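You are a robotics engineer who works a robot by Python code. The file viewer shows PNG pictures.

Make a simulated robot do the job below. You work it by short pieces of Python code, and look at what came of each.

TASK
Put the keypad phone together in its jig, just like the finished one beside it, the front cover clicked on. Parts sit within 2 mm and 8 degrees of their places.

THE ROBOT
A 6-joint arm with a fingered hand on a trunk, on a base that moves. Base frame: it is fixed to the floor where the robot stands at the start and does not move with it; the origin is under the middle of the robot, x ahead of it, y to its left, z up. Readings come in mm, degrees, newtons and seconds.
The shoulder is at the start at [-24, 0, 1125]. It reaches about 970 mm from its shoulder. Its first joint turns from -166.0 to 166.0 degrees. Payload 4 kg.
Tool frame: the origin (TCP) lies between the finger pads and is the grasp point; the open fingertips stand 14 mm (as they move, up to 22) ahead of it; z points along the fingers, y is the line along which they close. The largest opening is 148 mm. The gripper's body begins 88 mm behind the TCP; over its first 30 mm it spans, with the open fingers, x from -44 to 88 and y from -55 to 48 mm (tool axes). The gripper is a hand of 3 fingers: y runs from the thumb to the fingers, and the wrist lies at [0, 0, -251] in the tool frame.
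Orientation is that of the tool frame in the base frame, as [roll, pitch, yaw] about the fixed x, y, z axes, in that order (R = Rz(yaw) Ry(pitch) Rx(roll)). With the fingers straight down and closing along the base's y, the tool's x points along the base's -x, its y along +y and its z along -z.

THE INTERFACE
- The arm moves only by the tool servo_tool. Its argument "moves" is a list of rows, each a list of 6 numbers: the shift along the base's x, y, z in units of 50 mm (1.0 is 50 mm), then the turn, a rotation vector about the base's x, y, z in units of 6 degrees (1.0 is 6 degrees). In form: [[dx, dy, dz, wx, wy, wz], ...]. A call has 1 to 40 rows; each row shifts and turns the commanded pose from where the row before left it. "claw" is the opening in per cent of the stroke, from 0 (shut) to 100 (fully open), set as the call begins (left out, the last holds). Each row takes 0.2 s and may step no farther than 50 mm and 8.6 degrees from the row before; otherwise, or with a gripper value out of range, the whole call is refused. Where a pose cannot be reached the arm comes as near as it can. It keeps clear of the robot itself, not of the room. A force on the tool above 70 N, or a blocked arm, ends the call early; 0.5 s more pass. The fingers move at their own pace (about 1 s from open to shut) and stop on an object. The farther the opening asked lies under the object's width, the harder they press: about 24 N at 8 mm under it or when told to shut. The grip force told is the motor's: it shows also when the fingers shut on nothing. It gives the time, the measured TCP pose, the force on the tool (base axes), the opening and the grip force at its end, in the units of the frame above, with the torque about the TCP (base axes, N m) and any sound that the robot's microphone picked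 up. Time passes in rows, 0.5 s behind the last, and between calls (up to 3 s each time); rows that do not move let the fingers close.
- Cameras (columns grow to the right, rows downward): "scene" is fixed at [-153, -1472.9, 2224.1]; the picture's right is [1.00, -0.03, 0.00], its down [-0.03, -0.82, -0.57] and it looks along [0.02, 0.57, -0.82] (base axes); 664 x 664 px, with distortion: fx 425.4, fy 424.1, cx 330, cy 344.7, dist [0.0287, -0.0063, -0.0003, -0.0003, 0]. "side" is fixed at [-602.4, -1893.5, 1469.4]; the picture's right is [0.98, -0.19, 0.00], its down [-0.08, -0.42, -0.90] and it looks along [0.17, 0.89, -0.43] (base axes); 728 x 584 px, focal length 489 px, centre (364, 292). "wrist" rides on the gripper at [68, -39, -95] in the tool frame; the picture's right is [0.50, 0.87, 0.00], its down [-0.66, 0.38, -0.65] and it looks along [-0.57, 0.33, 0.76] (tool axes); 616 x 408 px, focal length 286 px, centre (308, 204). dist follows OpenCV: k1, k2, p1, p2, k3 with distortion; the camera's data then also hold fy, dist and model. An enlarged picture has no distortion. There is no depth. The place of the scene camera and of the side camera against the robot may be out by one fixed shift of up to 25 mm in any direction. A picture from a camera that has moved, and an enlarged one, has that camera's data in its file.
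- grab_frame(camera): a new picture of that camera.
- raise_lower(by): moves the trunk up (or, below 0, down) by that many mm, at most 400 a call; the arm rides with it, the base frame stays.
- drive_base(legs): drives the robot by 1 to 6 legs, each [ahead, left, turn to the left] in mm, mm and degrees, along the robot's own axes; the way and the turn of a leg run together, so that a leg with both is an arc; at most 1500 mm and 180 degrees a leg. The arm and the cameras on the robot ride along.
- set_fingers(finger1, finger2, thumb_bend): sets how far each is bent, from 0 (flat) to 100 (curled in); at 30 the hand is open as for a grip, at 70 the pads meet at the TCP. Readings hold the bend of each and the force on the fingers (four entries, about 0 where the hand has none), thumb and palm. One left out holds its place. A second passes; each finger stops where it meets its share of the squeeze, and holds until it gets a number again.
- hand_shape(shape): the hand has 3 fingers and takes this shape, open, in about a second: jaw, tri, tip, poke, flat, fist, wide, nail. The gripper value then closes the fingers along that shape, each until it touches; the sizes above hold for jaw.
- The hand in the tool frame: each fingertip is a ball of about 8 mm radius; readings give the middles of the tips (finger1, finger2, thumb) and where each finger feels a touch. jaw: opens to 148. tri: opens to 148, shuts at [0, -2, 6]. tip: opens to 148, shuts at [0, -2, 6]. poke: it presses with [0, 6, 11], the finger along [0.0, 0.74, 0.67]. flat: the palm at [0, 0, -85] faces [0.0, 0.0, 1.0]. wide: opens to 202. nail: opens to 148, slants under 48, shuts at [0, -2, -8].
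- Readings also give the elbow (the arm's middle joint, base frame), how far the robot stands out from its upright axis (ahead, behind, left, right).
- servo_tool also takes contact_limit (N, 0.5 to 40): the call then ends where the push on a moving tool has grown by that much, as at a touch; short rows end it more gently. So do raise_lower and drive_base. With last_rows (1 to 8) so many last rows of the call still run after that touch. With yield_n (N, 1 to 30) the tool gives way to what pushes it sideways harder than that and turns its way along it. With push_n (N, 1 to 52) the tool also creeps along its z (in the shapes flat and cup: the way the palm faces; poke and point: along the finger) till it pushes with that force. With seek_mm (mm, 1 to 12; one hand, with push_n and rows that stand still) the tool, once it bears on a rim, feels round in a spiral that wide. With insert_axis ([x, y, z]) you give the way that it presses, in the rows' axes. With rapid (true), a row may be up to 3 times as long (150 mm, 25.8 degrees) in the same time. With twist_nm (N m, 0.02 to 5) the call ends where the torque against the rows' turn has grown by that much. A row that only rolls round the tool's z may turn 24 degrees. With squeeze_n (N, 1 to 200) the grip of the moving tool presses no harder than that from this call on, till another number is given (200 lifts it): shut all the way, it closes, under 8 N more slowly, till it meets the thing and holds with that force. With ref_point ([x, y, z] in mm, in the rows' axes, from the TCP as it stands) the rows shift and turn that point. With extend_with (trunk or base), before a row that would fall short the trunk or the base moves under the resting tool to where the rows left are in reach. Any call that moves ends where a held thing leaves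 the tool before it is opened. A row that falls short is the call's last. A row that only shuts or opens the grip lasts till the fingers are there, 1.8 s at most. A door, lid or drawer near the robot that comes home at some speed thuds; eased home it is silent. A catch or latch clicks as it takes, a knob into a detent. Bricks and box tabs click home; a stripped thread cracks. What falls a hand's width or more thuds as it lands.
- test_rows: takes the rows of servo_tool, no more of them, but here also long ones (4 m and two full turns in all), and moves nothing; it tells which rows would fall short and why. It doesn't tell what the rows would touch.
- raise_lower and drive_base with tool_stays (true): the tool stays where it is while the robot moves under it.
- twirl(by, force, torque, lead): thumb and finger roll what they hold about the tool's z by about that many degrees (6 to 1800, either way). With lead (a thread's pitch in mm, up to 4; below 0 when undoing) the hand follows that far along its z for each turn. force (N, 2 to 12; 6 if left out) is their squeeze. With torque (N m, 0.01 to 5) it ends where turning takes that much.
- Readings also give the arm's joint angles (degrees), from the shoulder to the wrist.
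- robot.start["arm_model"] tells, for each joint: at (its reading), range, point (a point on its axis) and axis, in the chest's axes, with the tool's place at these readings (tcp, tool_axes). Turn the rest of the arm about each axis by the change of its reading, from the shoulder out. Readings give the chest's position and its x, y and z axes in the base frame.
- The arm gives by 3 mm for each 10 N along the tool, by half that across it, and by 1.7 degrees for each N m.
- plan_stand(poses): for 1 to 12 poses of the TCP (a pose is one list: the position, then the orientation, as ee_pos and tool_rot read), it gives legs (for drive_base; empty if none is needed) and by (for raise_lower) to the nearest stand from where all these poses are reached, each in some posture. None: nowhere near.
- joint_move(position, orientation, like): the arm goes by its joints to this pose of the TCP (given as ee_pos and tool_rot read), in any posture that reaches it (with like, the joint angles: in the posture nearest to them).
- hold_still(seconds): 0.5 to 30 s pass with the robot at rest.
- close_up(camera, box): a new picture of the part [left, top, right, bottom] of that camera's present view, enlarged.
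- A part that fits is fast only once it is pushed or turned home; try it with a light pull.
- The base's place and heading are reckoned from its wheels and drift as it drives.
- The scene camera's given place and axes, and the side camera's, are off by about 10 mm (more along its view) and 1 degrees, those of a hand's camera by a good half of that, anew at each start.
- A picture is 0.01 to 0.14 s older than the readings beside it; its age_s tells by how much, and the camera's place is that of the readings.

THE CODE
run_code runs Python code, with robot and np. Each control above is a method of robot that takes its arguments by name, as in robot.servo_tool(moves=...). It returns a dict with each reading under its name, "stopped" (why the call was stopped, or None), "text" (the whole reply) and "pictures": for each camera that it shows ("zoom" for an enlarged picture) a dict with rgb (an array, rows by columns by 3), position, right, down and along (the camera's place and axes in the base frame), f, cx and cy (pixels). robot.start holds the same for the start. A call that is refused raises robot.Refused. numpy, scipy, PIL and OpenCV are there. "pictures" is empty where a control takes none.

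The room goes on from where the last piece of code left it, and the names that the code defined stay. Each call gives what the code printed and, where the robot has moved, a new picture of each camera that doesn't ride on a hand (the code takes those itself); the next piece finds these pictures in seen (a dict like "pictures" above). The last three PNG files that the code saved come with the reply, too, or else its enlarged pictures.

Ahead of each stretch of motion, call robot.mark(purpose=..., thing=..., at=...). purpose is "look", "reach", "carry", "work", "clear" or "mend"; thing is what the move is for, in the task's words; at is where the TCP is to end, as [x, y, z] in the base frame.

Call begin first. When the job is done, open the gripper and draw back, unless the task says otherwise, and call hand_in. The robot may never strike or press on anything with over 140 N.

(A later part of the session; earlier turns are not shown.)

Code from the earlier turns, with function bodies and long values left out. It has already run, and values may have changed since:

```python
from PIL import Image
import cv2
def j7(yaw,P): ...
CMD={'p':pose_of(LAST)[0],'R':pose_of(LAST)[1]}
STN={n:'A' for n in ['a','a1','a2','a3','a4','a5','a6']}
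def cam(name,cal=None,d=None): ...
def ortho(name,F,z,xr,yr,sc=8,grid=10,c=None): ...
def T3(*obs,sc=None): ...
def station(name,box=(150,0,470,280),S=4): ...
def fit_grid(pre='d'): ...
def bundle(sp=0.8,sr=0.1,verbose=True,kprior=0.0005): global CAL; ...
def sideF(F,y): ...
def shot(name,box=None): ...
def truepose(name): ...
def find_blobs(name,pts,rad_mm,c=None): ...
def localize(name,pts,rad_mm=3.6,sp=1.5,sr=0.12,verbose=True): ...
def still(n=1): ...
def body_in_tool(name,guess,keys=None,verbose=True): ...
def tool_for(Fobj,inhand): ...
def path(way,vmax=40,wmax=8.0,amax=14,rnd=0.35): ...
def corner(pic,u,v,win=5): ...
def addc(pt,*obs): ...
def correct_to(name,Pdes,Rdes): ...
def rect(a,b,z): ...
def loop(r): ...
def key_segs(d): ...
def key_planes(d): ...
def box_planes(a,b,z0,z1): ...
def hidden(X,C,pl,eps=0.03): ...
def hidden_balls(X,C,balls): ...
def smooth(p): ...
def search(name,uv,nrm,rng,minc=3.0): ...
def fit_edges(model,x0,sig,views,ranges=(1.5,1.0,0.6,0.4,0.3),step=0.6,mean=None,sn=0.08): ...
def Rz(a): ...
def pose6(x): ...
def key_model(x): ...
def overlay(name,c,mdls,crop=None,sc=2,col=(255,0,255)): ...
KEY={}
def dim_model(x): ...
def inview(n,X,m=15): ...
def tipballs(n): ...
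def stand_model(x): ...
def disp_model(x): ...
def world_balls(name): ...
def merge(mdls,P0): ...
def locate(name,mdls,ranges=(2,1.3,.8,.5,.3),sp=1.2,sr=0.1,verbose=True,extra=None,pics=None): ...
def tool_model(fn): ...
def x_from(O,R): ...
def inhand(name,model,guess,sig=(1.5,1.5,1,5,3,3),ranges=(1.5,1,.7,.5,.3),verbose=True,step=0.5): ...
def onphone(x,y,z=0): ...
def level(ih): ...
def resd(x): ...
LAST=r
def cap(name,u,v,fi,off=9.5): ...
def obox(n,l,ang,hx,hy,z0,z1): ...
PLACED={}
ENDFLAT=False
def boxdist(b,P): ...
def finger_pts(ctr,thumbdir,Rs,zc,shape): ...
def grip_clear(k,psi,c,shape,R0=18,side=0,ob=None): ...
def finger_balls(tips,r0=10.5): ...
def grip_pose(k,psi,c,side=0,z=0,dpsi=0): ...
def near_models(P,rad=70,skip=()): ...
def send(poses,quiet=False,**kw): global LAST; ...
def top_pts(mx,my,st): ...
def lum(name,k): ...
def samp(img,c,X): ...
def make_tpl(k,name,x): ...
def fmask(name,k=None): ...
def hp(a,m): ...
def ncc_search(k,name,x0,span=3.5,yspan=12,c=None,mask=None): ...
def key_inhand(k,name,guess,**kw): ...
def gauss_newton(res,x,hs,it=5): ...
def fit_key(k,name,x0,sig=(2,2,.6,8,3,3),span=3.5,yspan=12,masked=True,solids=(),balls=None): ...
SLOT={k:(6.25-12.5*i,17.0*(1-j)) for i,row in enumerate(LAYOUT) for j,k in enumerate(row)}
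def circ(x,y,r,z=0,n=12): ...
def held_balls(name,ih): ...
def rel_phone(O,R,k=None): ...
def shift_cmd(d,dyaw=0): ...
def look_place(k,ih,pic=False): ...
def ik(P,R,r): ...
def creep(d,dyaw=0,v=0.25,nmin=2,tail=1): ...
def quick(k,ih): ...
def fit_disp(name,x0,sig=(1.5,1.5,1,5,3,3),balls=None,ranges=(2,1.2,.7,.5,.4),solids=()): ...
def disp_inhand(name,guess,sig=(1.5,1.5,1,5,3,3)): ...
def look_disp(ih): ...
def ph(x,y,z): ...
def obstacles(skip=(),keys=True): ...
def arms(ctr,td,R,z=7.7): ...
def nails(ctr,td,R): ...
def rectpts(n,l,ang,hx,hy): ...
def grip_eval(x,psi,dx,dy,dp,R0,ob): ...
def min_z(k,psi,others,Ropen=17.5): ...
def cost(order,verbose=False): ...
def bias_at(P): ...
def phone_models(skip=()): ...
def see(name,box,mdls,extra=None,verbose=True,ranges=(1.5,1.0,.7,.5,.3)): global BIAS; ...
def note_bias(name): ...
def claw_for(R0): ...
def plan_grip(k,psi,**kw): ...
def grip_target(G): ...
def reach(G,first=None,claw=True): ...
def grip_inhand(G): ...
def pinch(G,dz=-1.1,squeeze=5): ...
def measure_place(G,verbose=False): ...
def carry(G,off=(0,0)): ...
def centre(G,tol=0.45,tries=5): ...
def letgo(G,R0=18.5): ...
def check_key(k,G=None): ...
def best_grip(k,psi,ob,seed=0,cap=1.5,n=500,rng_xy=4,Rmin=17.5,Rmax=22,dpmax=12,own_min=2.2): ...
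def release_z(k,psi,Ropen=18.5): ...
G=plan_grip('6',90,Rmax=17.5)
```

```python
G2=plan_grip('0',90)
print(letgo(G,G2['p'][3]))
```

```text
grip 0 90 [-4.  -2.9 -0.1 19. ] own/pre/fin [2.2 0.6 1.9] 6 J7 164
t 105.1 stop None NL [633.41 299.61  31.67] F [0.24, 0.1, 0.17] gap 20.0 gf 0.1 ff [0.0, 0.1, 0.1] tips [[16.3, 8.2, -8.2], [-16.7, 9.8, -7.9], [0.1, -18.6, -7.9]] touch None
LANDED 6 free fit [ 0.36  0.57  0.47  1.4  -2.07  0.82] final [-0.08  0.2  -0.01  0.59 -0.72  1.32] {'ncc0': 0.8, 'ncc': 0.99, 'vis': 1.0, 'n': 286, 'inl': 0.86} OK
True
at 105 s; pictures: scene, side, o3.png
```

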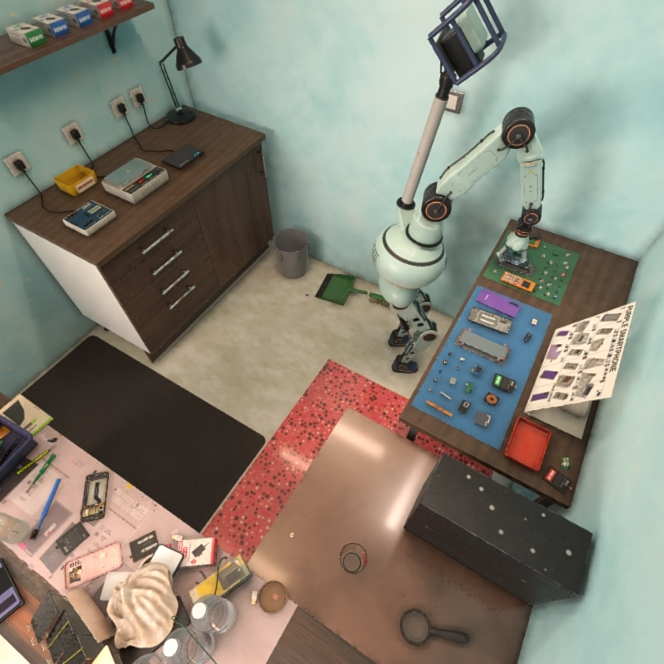

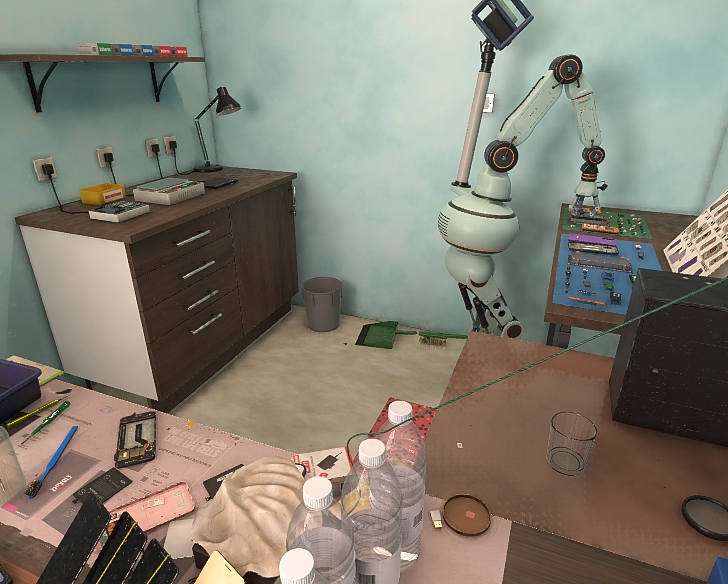

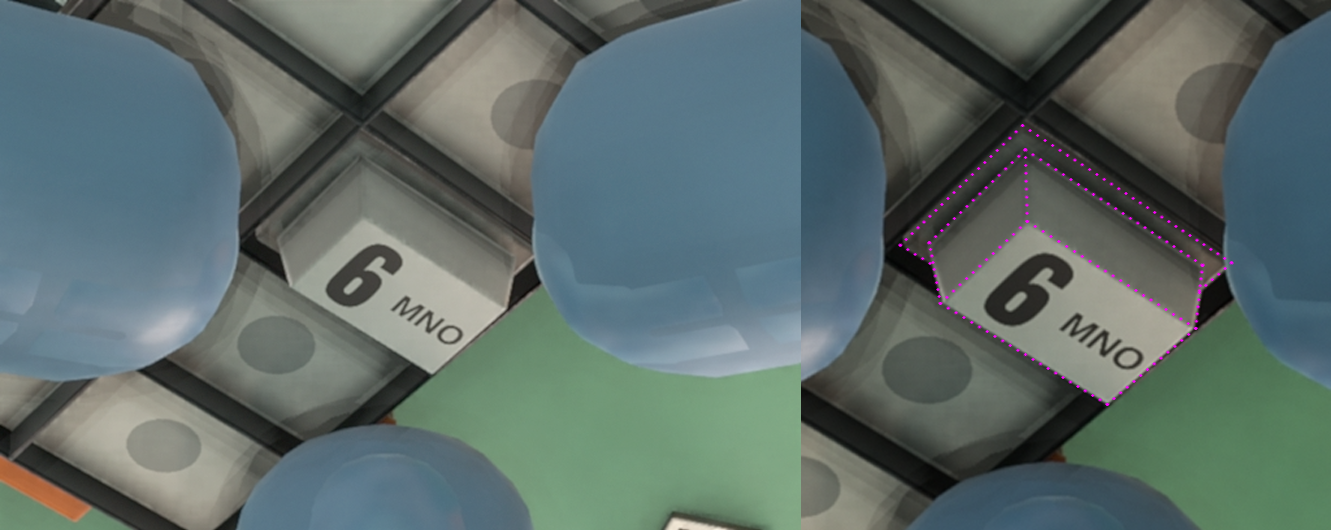

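```python
print(grip_eval(KEY['6'],90,*G['p'],obstacles(skip=('6',))))
```

```text
(np.float64(3.0310862126990767), np.float64(0.9767076753453434), np.float64(3.722674379343399), 'fin', array([608.62, 206.58]), np.float64(170.73941114308226))
at 105 s; pictures: none, as the robot has not moved
```

```python
def arms(ctr,td,R,z=7.7):
    a=np.radians(td+np.array([0,120,-120]));u=np.c_[np.cos(a),np.sin(a)];s=np.linspace(0,1,8)
    dr=np.r_[21.5*s,21.5+7,21.5+14];dz=np.r_[8*s-1.5*s*s,8+8,8+18]
    P=ctr+u[:,None,:]*(R+dr)[None,:,None];return np.concatenate([P,np.broadcast_to((z+dz)[None,:,None],(3,len(dr),1))],-1).reshape(-1,3)
for psi in (90,210,330,180,60,270,150,30):
    g=plan_grip('0',psi,Rmin=19,Rmax=19)
    print('   release z',release_z('0',psi),'place J7',round(j7(psi-33+270,onphone(*SLOT['0'],0)[0])))
```

```text
grip 0 90 [-0.2  0.1  7.6 19. ] own/pre/fin [5.  1.  1.6] fin J7 156
   release z 5.300000000000001 place J7 111
grip 0 210 [-0.3 -0.1  8.3 19. ] own/pre/fin [5.  1.1 1.5] fin J7 35
   release z 5.300000000000001 place J7 -9
grip 0 330 [-0.5 -0.2  6.4 19. ] own/pre/fin [5.5 1.  1.5] fin J7 -83
   release z 5.300000000000001 place J7 -129
grip 0 180 [-1.5 -4.  -1.8 19. ] own/pre/fin [ 2.2 -5.7 -2.6] fin J7 76
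   release z 2.6 place J7 21
grip 0 60 [ 0.  0.  0. 19.] own/pre/fin [ 4.1 -6.5 -5. ] fin J7 -166
   release z 2.6 place J7 141
grip 0 270 [ 2.3 -3.5 -0.  19. ] own/pre/fin [ 2.5 -3.2 -1.7] jig J7 -16
   release z 5.300000000000001 place J7 -69
grip 0 150 [ 1.8 -2.8 -0.1 19. ] own/pre/fin [ 2.5 -3.2 -1.7] jig J7 104
   release z 5.300000000000001 place J7 51
grip 0 30 [ 2.7 -2.8 -0.  19. ] own/pre/fin [ 2.5 -3.2 -1.7] jig J7 -136
   release z 5.300000000000001 place J7 171
at 105 s; pictures: none, as the robot has not moved
```

```python
G=plan_grip('0',90,Rmin=19,Rmax=19)
reach(G,claw=False)
print(grip_eval(KEY['0'],90,*G['p'],obstacles(skip=('0',)))[:4])
```

```text
grip 0 90 [-0.2  0.1  7.6 19. ] own/pre/fin [5.  1.  1.6] fin J7 156
t 108.1 stop None NL [604.19 234.62  17.57] F [-0.5, 0.3, 0.4] gap 20.7 gf 0.1 ff [0.0, 0.2, 0.1] tips [[16.0, 9.4, -9.0], [-16.7, 9.8, -7.9], [0.1, -18.6, -7.9]] touch None
loc m1 n 98 inl 0.73 d [-0.09  0.46 -1.18 -0.01  0.02  0.  ] | true-cmd [-0.33  0.97 -0.73] [-0.02 -0.37  0.12]
key 0 moved [-0.22  0.2  -0.01 -0.35  0.   -0.  ] 0.96 257
(np.float64(5.037240552094847), np.float64(1.0534167336147693), np.float64(1.6958353618363713), 'fin')
at 108 s; pictures: scene, side, o1.png
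```

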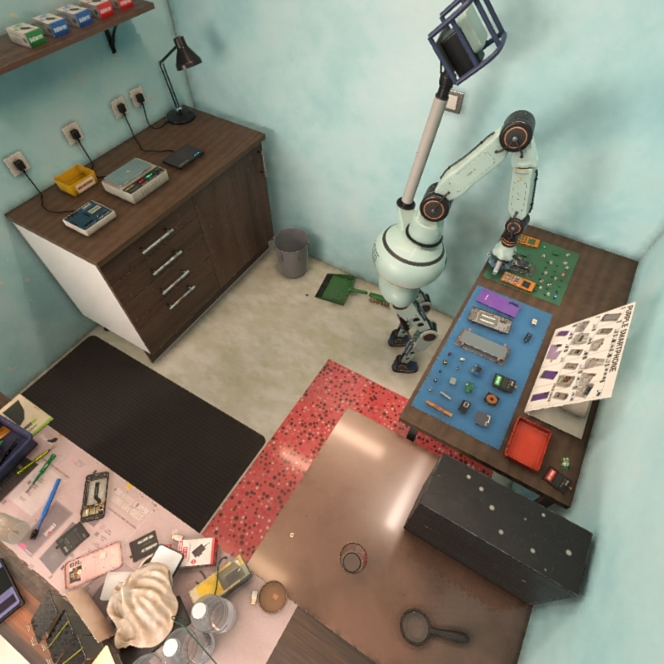

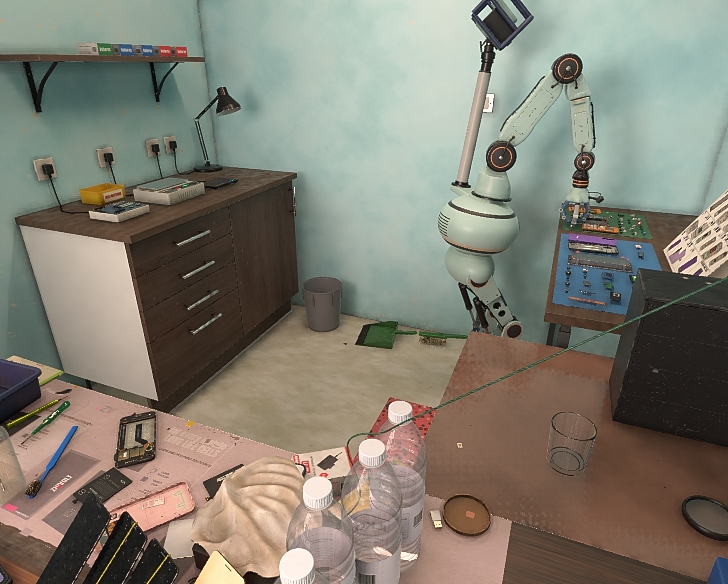

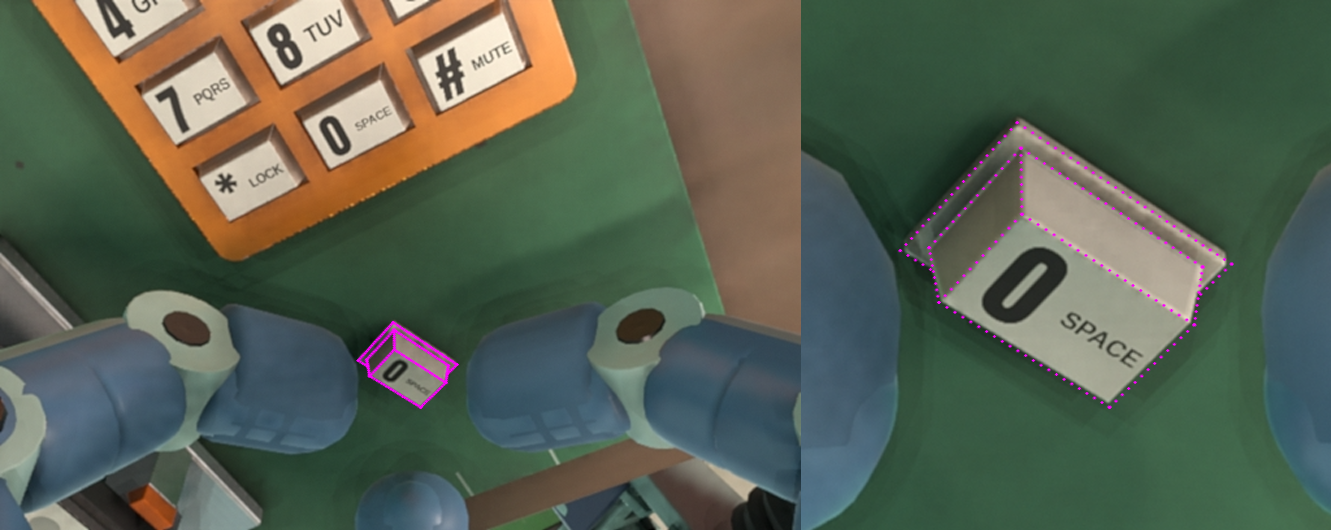

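```python
def good(G):
    ff=[LAST['finger forces'][i] for i in (0,1,4)];i=G['info'];tilt=np.degrees(np.arccos(min(1,abs(G['ih'][1][2,2]))))
    return i['ncc']>0.85 and min(ff)>2.5 and 7<LAST['finger_gap']<14.5 and tilt<7
pinch(G)
if good(G):
    carry(G);print(centre(G))
    Image.fromarray(np.hstack([np.array(Image.open('o2.png')),overlay('p2',cam('p2'),[key_model(G['x'])],sc=1.3)])).save('o2.png')
```

```text
t 109.4 stop None NL [604.67 234.81   1.17] F [-0.1, -0.1, 2.0] gap 20.9 gf 0.0 ff [0.5, 0.7, 0.0] tips [[16.0, 9.4, -9.0], [-16.3, 10.1, -8.6], [0.1, -18.6, -7.9]] touch [[16.0, 9.9, -0.5], [-13.3, 9.1, 0.1], None]
t 110.7 stop None NL [604.75 234.86   0.97] F [-0.41, 0.0, 1.53] gap 9.6 gf 4.8 ff [4.3, 5.1, 7.3] tips [[11.9, 5.8, -8.1], [-12.2, 5.6, -8.6], [-0.1, -12.3, -7.4]] touch [[5.0, 6.7, -1.2], [-6.4, 5.4, -0.5], [-0.9, -8.4, -2.7]]
in hand 0 [ 0.7   0.36 -0.02] rot [ 1.43  1.65 10.09] {'ncc0': 0.8, 'ncc': 0.97, 'vis': 0.78, 'n': 89, 'inl': 0.96}
t 114.1 stop None NL [608.12 316.7   33.27] F [0.2, 0.9, -0.6] gap 9.1 gf 4.6 ff [4.5, 4.9, 7.4] tips [[11.9, 5.8, -8.1], [-11.4, 6.4, -7.1], [-0.1, -12.3, -7.4]] touch [[5.4, 7.8, -1.4], [-5.9, 6.2, -0.7], [-1.9, -7.9, -2.4]]
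loc p1 n 291 inl 0.44 d [ 0.75  0.91  0.17 -0.    0.04 -0.14] | true-cmd [-0.39  0.26  0.46] [ 0.04 -0.26  0.08]
  key vs pocket [-0.18 -0.68  5.27  3.16 -1.25  0.22] | in hand [0.5 0.6 0.2] ncc 0.96 loc 291 0.44 | ff [4.5, 4.9, 7.4] Fz -0.6
  key vs pocket [-0.6   0.19  5.15  3.32 -1.39 -0.22] | in hand [0.52 0.59 0.21] ncc 0.96 loc 286 0.42 | ff [4.3, 4.9, 7.4] Fz -1.3
  key vs pocket [ 0.62  0.08  5.25  2.86 -1.39 -0.02] | in hand [0.49 0.47 0.21] ncc 0.96 loc 286 0.43 | ff [4.6, 4.9, 7.0] Fz 0.6
  key vs pocket [ 0.47  0.05  5.18  2.77 -1.4   0.  ] | in hand [0.49 0.49 0.22] ncc 0.96 loc 287 0.43 | ff [4.6, 4.9, 7.1] Fz -0.2
True
at 116 s; pictures: scene, side, o2.png
```

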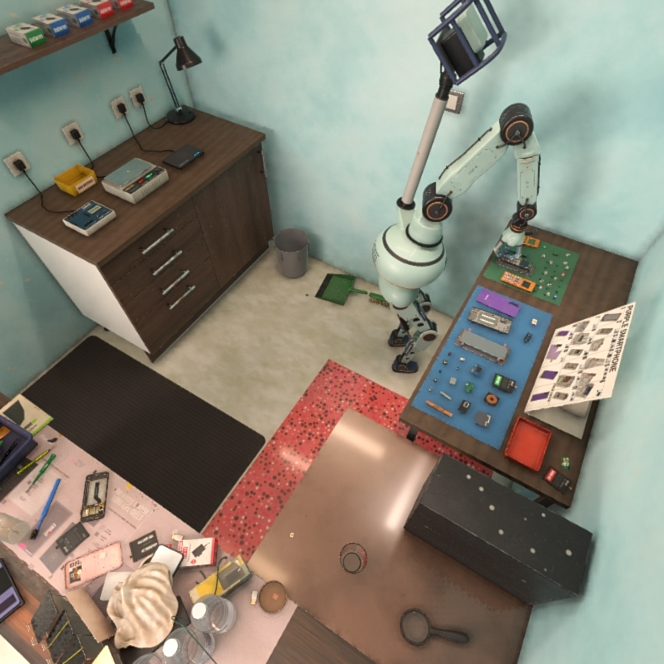

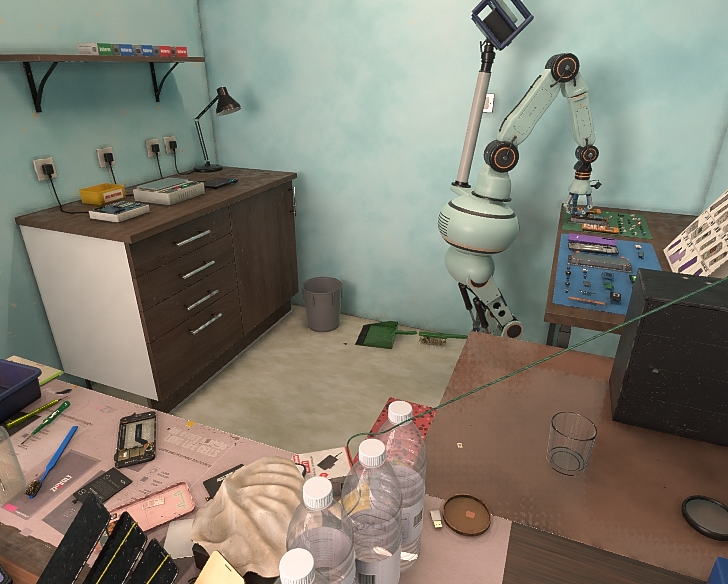

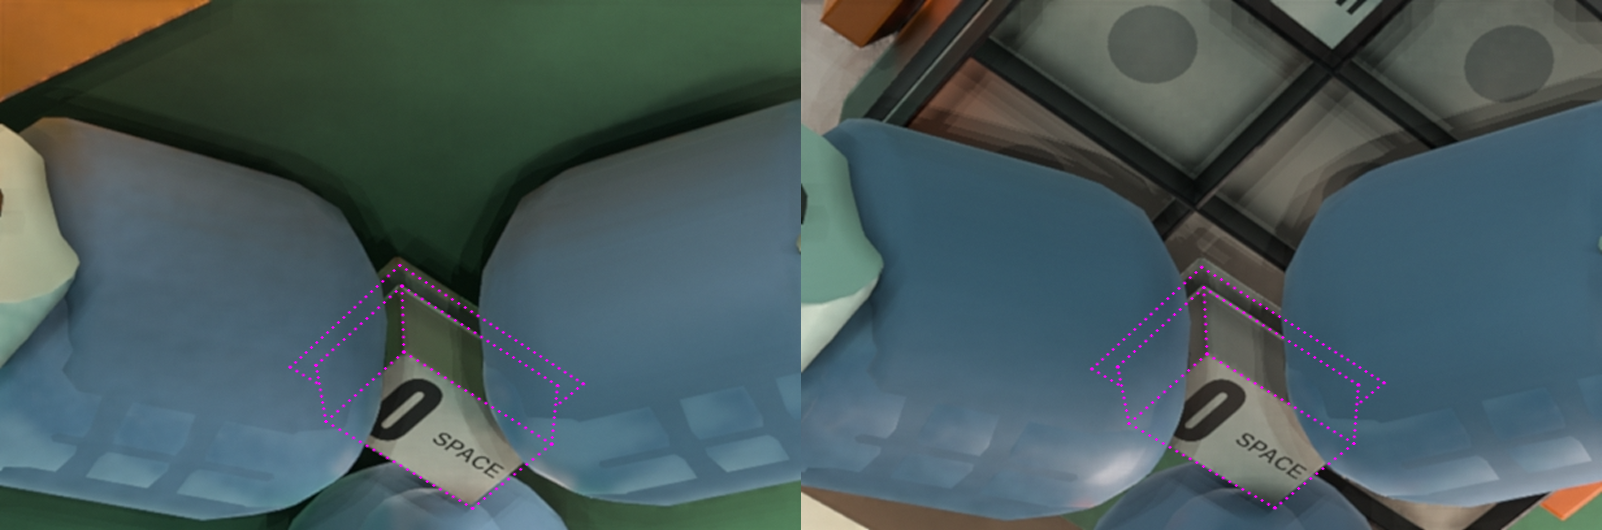

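```python
def next_grip(k,psi,cur,**kw):
    had=cur in PLACED
    if not had: PLACED[cur]=x_from(*onphone(*SLOT[cur],0))
    g=plan_grip(k,psi,**kw)
    if not had: del PLACED[cur]
    return g
G2=next_grip('TORCH',90,'0')
print(letgo(G,G2['p'][3]))
```

```text
grip TORCH 90 [ 2.1 -3.3  8.  19.6] own/pre/fin [2.3 0.1 0.6] 9 J7 127
t 116.7 stop None NL [609.89 316.54  33.17] F [-0.03, 0.02, -0.2] gap 22.2 gf 0.1 ff [0.1, 0.0, 0.0] tips [[17.4, 8.4, -8.1], [-17.0, 8.5, -8.0], [-0.5, -19.6, -7.9]] touch None
LANDED 0 free fit [ 0.16 -0.28 -0.39  0.87 -1.29 -0.98] final [ 0.35 -0.1  -0.02  0.72 -0.89 -1.  ] {'ncc0': 0.75, 'ncc': 0.99, 'vis': 1.0, 'n': 287, 'inl': 0.96} OK
True
at 117 s; pictures: scene, side, o3.png
```

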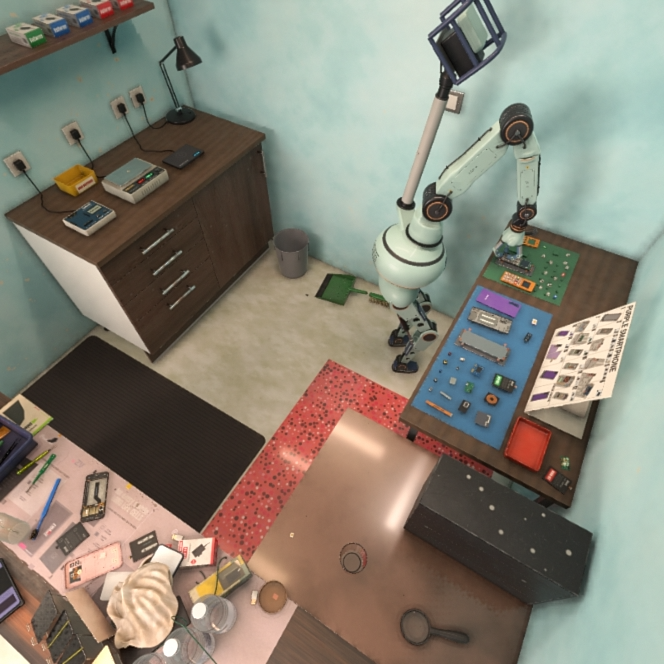

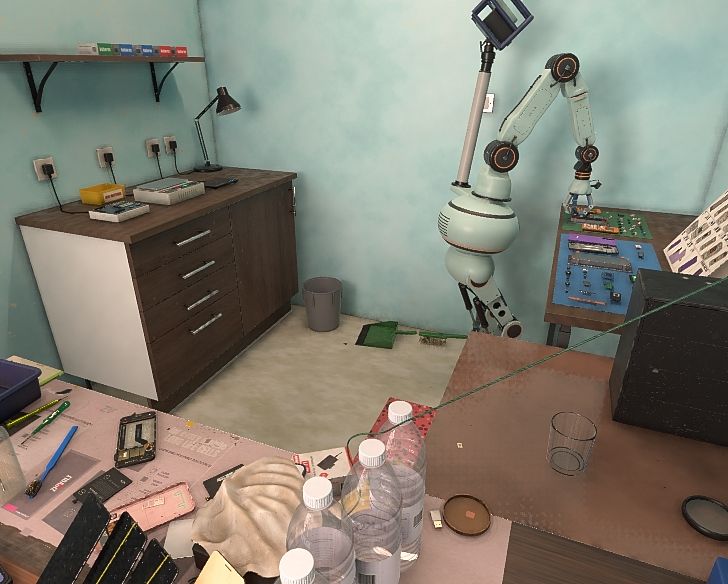

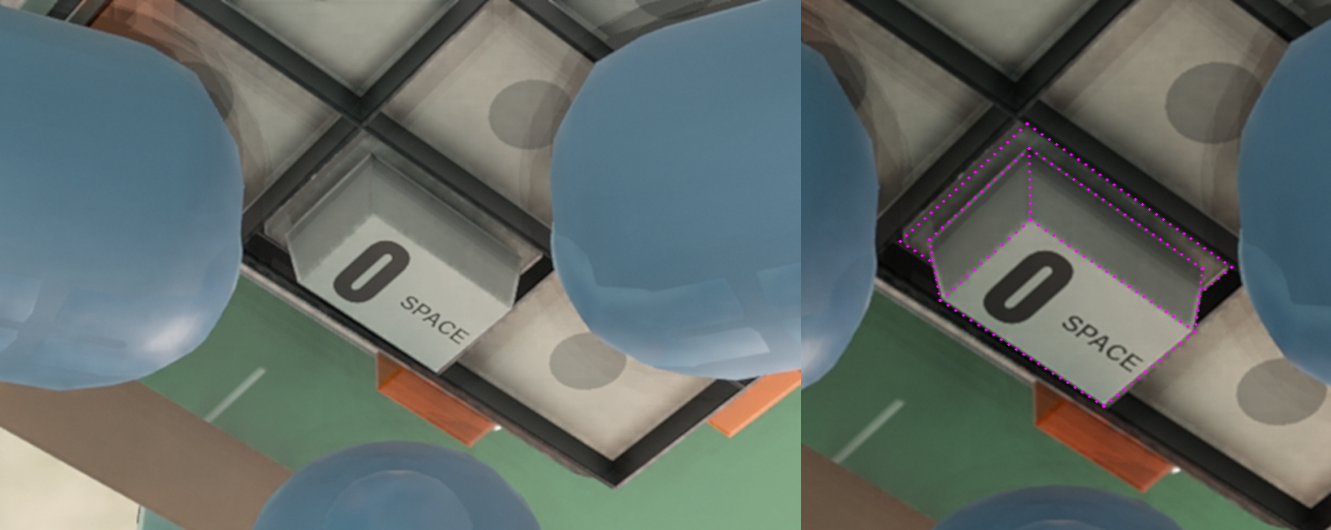

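```python
def planview(Gs=(),nr=(760,900),lr=(180,530),S=3.2,name='plan.png'):
    Wd=int((lr[1]-lr[0])*S);Hh=int((nr[1]-nr[0])*S);im=np.full((Hh,Wd,3),255,np.uint8)
    px=lambda p:(int((lr[1]-p[1])*S),int((nr[1]-p[0])*S))
    for n,b in obstacles().items():
        c,a,h,z0,z1=b;Rm=np.array([[np.cos(a),-np.sin(a)],[np.sin(a),np.cos(a)]])
        if n in KEY and (n!='END' or ENDFLAT): h=np.array([5.3,7.5])
        pts=np.array([px(c+Rm@(h*s)) for s in ([1,1],[1,-1],[-1,-1],[-1,1])])
        col=(0,0,255) if n in KEY else (120,120,120)
        cv2.polylines(im,[pts],True,col,1)
        if n in KEY: cv2.putText(im,n,px(c+[-12,8]),0,.45,col,1);cv2.line(im,px(c),px(c+Rm@[5,0]),col,1)
        elif n[:2]=='st': cv2.putText(im,n[2:],px(c+[8,8]),0,.35,col,1)
    for g in Gs:
        ev=grip_eval(KEY[g['k']],g['psi'],*g['p'],{})
        for p in arms(ev[4],ev[5],g['p'][3]).reshape(3,-1,3)[:,[0,3,7]].reshape(-1,3): cv2.circle(im,px(p),int(8*S),(255,0,0),1)
        for p in nails(ev[4],ev[5],g['p'][3]): cv2.circle(im,px(p),1,(255,0,0),-1)
    Image.fromarray(im).save(name)
gs=[]
for psi in (90,180,270,0):
    gs.append(plan_grip('TORCH',psi,Rmin=19.6,Rmax=19.6,rng_xy=5,dpmax=15));print('   release z',release_z('TORCH',psi))
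planview([gs[0]],S=4)
```

```text
grip TORCH 90 [ 1.6 -3.4  8.5 19.6] own/pre/fin [2.2 0.2 0.7] st(0, 3) J7 127
   release z 7.050000000000001
grip TORCH 180 [-3.5  0.7  0.  19.6] own/pre/fin [ 4.1 -4.7 -5. ] st(0, 3) J7 45
   release z 7.050000000000001
grip TORCH 270 [ 3.7  3.6 -0.4 19.6] own/pre/fin [ 2.2 -4.1 -3.6] st(0, 3) J7 -44
   release z 3.3
grip TORCH 0 [ 4.4  1.8  1.2 19.6] own/pre/fin [ 2.8 -0.8 -0.3] st(1, 4) J7 -136
   release z 7.050000000000001
at 117 s; pictures: plan.png
```

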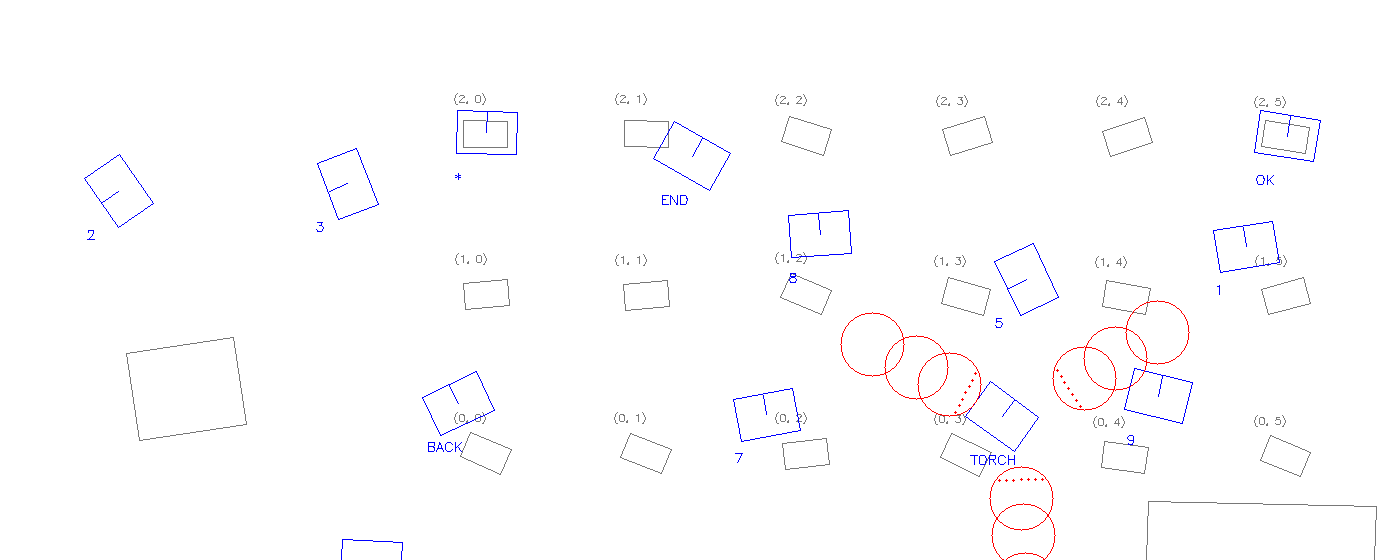

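```python
G=gs[0]
reach(G,claw=False)
G=plan_grip('TORCH',90,Rmin=19.6,Rmax=19.6,rng_xy=5,dpmax=15)
```

```text
t 118.7 stop None NL [796.04 275.02  15.47] F [0.1, 0.7, -0.2] gap 22.6 gf 0.0 ff [0.0, 0.1, 0.0] tips [[17.4, 8.4, -8.1], [-17.3, 9.8, -8.4], [-0.5, -19.6, -7.9]] touch None
loc m1 n 475 inl 0.52 d [ 0.46  0.98 -0.01  0.08 -0.12  0.03] | true-cmd [ 2.21  0.16 -0.43] [ 0.08 -0.3   0.07]
key TORCH moved [-0.    0.08 -0.01 -0.39  0.   -0.  ] 0.98 223
grip TORCH 90 [ 1.9 -3.3  8.8 19.6] own/pre/fin [2.2 0.2 0.7] st(1, 4) J7 127
at 119 s; pictures: scene, side, o1.png
```

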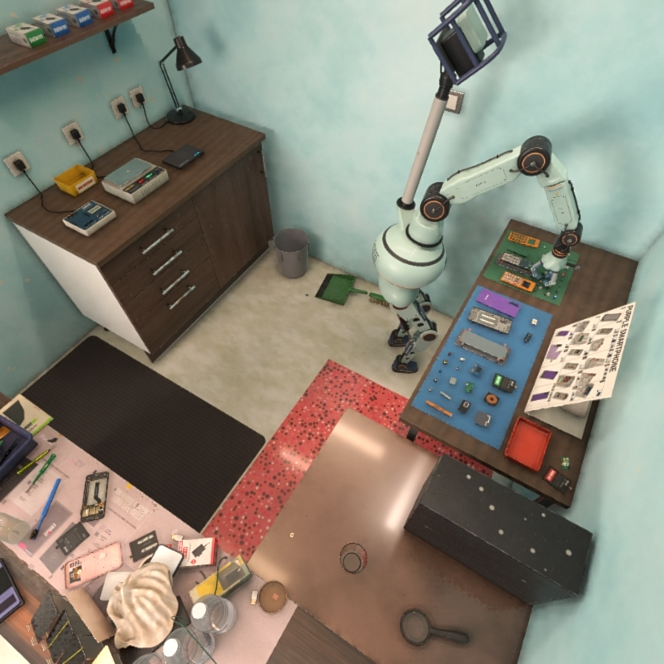

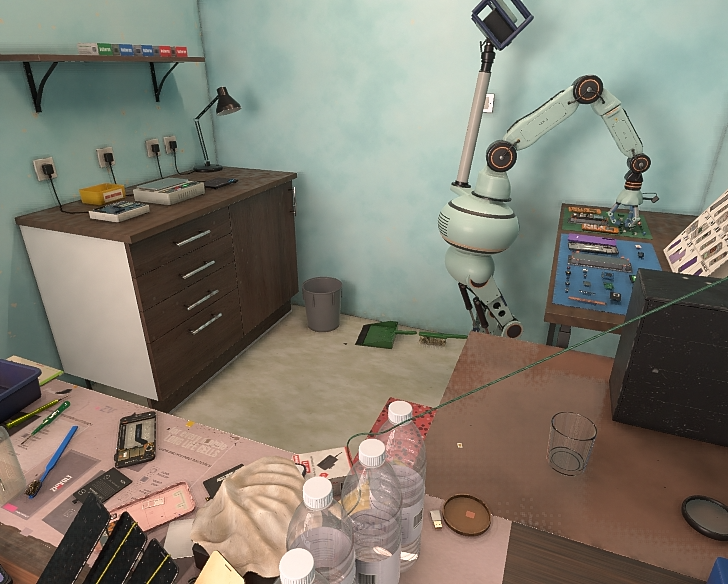

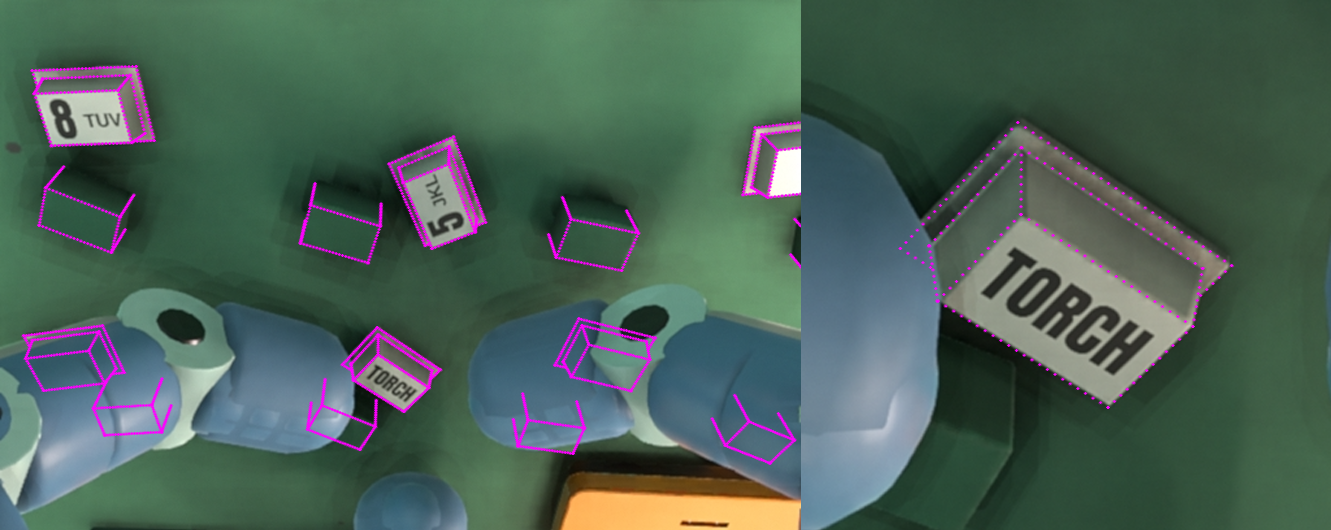

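```python
pinch(G);print(good(G))
```

```text
t 119.9 stop None NL [794.96 275.4    0.27] F [-1.2, 0.3, 2.4] gap 22.5 gf 0.1 ff [2.1, 0.0, 0.0] tips [[17.3, 9.9, -7.5], [-17.3, 9.8, -8.4], [-0.5, -19.6, -7.9]] touch [[37.3, 16.7, -8.2], None, None]
t 121.3 stop None NL [793.8  275.71  -0.33] F [-0.43, 0.1, 1.65] gap 11.0 gf 4.9 ff [5.7, 4.8, 4.2] tips [[12.4, 5.2, -8.3], [-10.7, 5.3, -8.0], [0.2, -12.7, -8.1]] touch [[6.0, 7.2, -1.7], [-5.9, 7.4, -1.1], [-4.0, -8.7, -2.4]]
in hand TORCH [ 1.04 -0.3  -0.01] rot [1.87 0.44 2.63] {'ncc0': 0.8, 'ncc': 0.99, 'vis': 0.87, 'n': 115, 'inl': 0.97}
True
at 121 s; pictures: scene, side, o2.png
```

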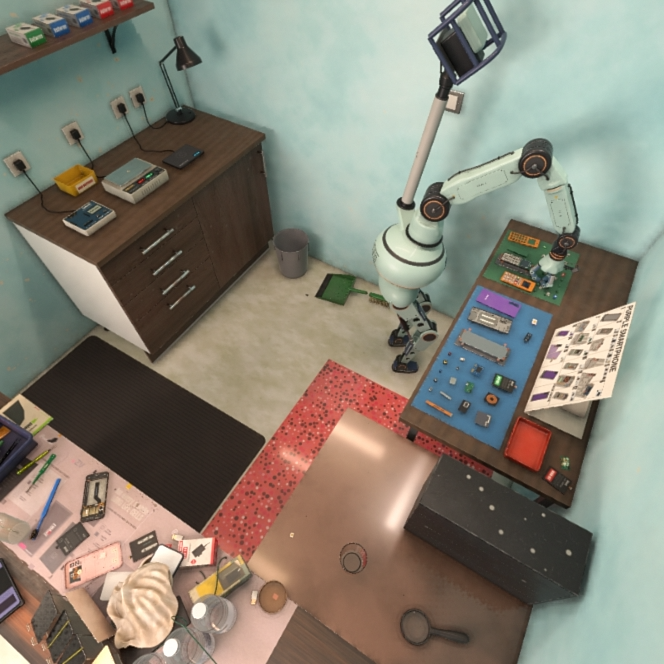

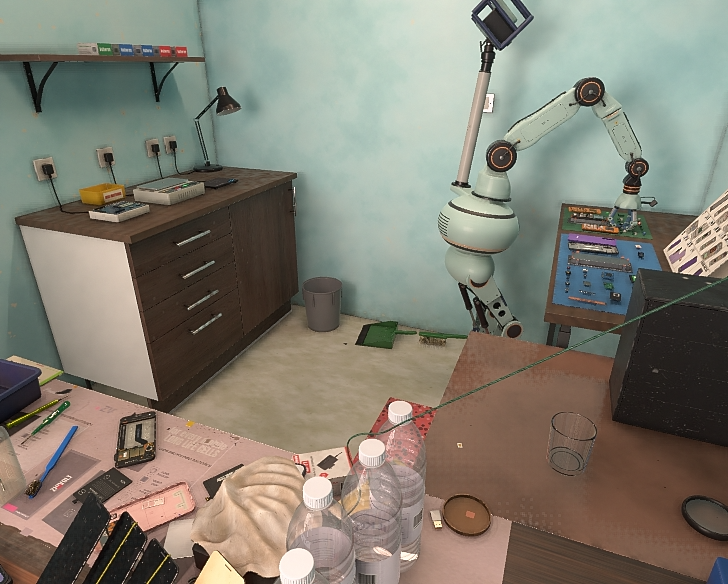

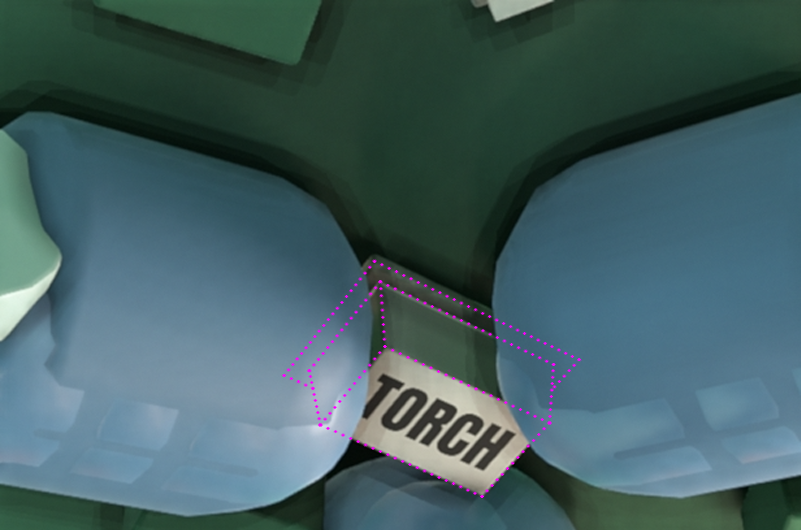

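```python
def showp(G): Image.fromarray(np.hstack([overlay('p1',cam('p1'),phone_models(),sc=1.3),overlay('p2',cam('p2'),[key_model(G['x'])],sc=1.3)])).save('o2.png')
carry(G);print(centre(G,tol=0.35));showp(G)
```

```text
t 122.6 stop stopped in row 5: the held thing left the tool; the commanded pose is now the measured one NL [786.21 276.75  38.47] F [0.4, 0.9, -0.4] gap 0.1 gf 4.0 ff [0.0, 0.0, 0.0] tips [[7.2, 3.7, -6.4], [-6.9, 3.7, -6.8], [-0.3, -7.9, -7.3]] touch None
Traceback (most recent call last):
  File "code96", line 2, in <module>
    carry(G);print(centre(G,tol=0.35));showp(G)
                   ~~~~~~^^^^^^^^^^^^
  File "code80", line 25, in centre
    e=G['e'].copy();e[:2]-=G['off'];dz=G['zr']-G['tz']
      ~^^^^^
KeyError: 'e'
at 123 s; pictures: scene, side
```

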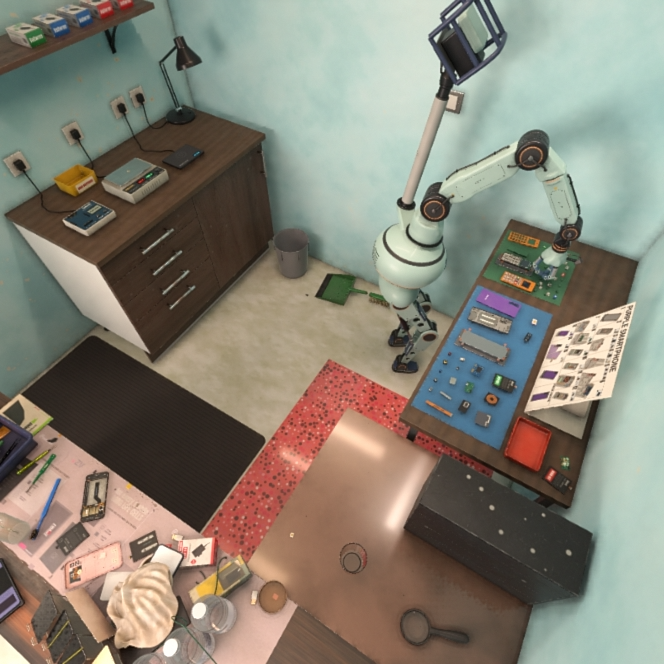

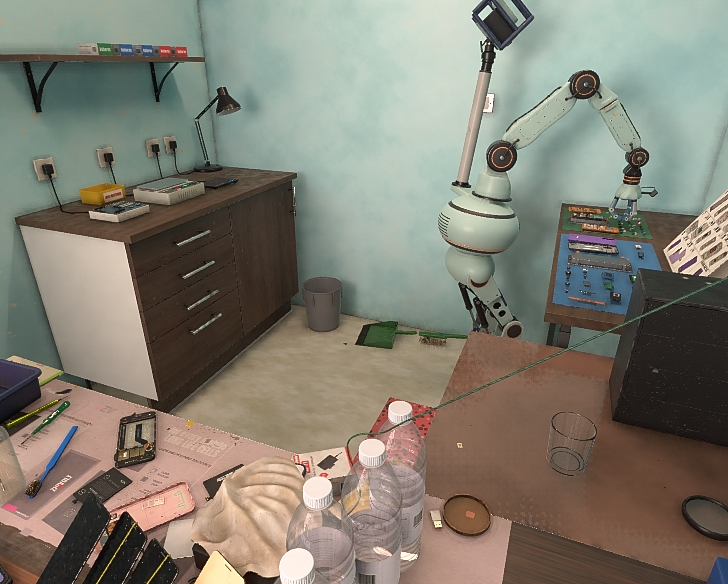

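```python
print(LAST['text'][:900])
li=see('d1',[0,0,616,408],near_models(CMD['p'],rad=100,skip=('TORCH',)))
shot('d2',[200,60,420,206]);STN['d2']='d1'
Image.fromarray(np.vstack([overlay('d1',cam('d1'),near_models(CMD['p'],rad=100),sc=1.8),overlay('d2',cam('d2'),near_models(CMD['p'],rad=100),sc=1.8)])).save('o1.png')
```

```text
t: 122.6
ee_pos: [809.5, -198.3, 890.2]
tool_rot: [-179.6, -0.1, -58.8]
contact_force: [0.4, 0.9, -0.4]
moment: [-0.02, -0.01, -0.01]
finger_gap: 0.1
gripper_force: 4.0
shape: nail
bend: [74.0, 74.0, 64.0]
finger forces: [0.0, 0.0, 0.0, 0.0, 0.0, 0.0]
fingertips: [[7.2, 3.7, -6.4], [-6.9, 3.7, -6.8], [-0.3, -7.9, -7.3]]
joint angles: [22.9, 32.1, 0.0, 103.7, 5.3, 37.0, 121.6]
elbow: [595.5, -90.3, 1391.1]
joints allow a turn about the tool's z of: [50.0, -290.0]
trunk travel left (down, up): [-275.0, 42.0]
robot x, y, heading: [371.3, -3.6, 0.0]
stands out: [540.0, 278.0, 357.0, 260.0]
chest position: [313.1, -2.5, 1129.5]
chest axes: [[0.9912, -0.0038, -0.1325], [0.0038, 1.0, 0.0003], [0.1325, -0.0008, 0.9912]]
stopped in row 5: the held thing left the tool; the commanded pose is now the measured one
loc d1 n 973 inl 0.38 d [ 1.    0.54  0.33  0.08 -0.05 -0.05] | true-cmd [ 2.07 -0.1  -0.65] [ 0.06 -0.13  0.  ]
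at 123 s; pictures: o1.png
```

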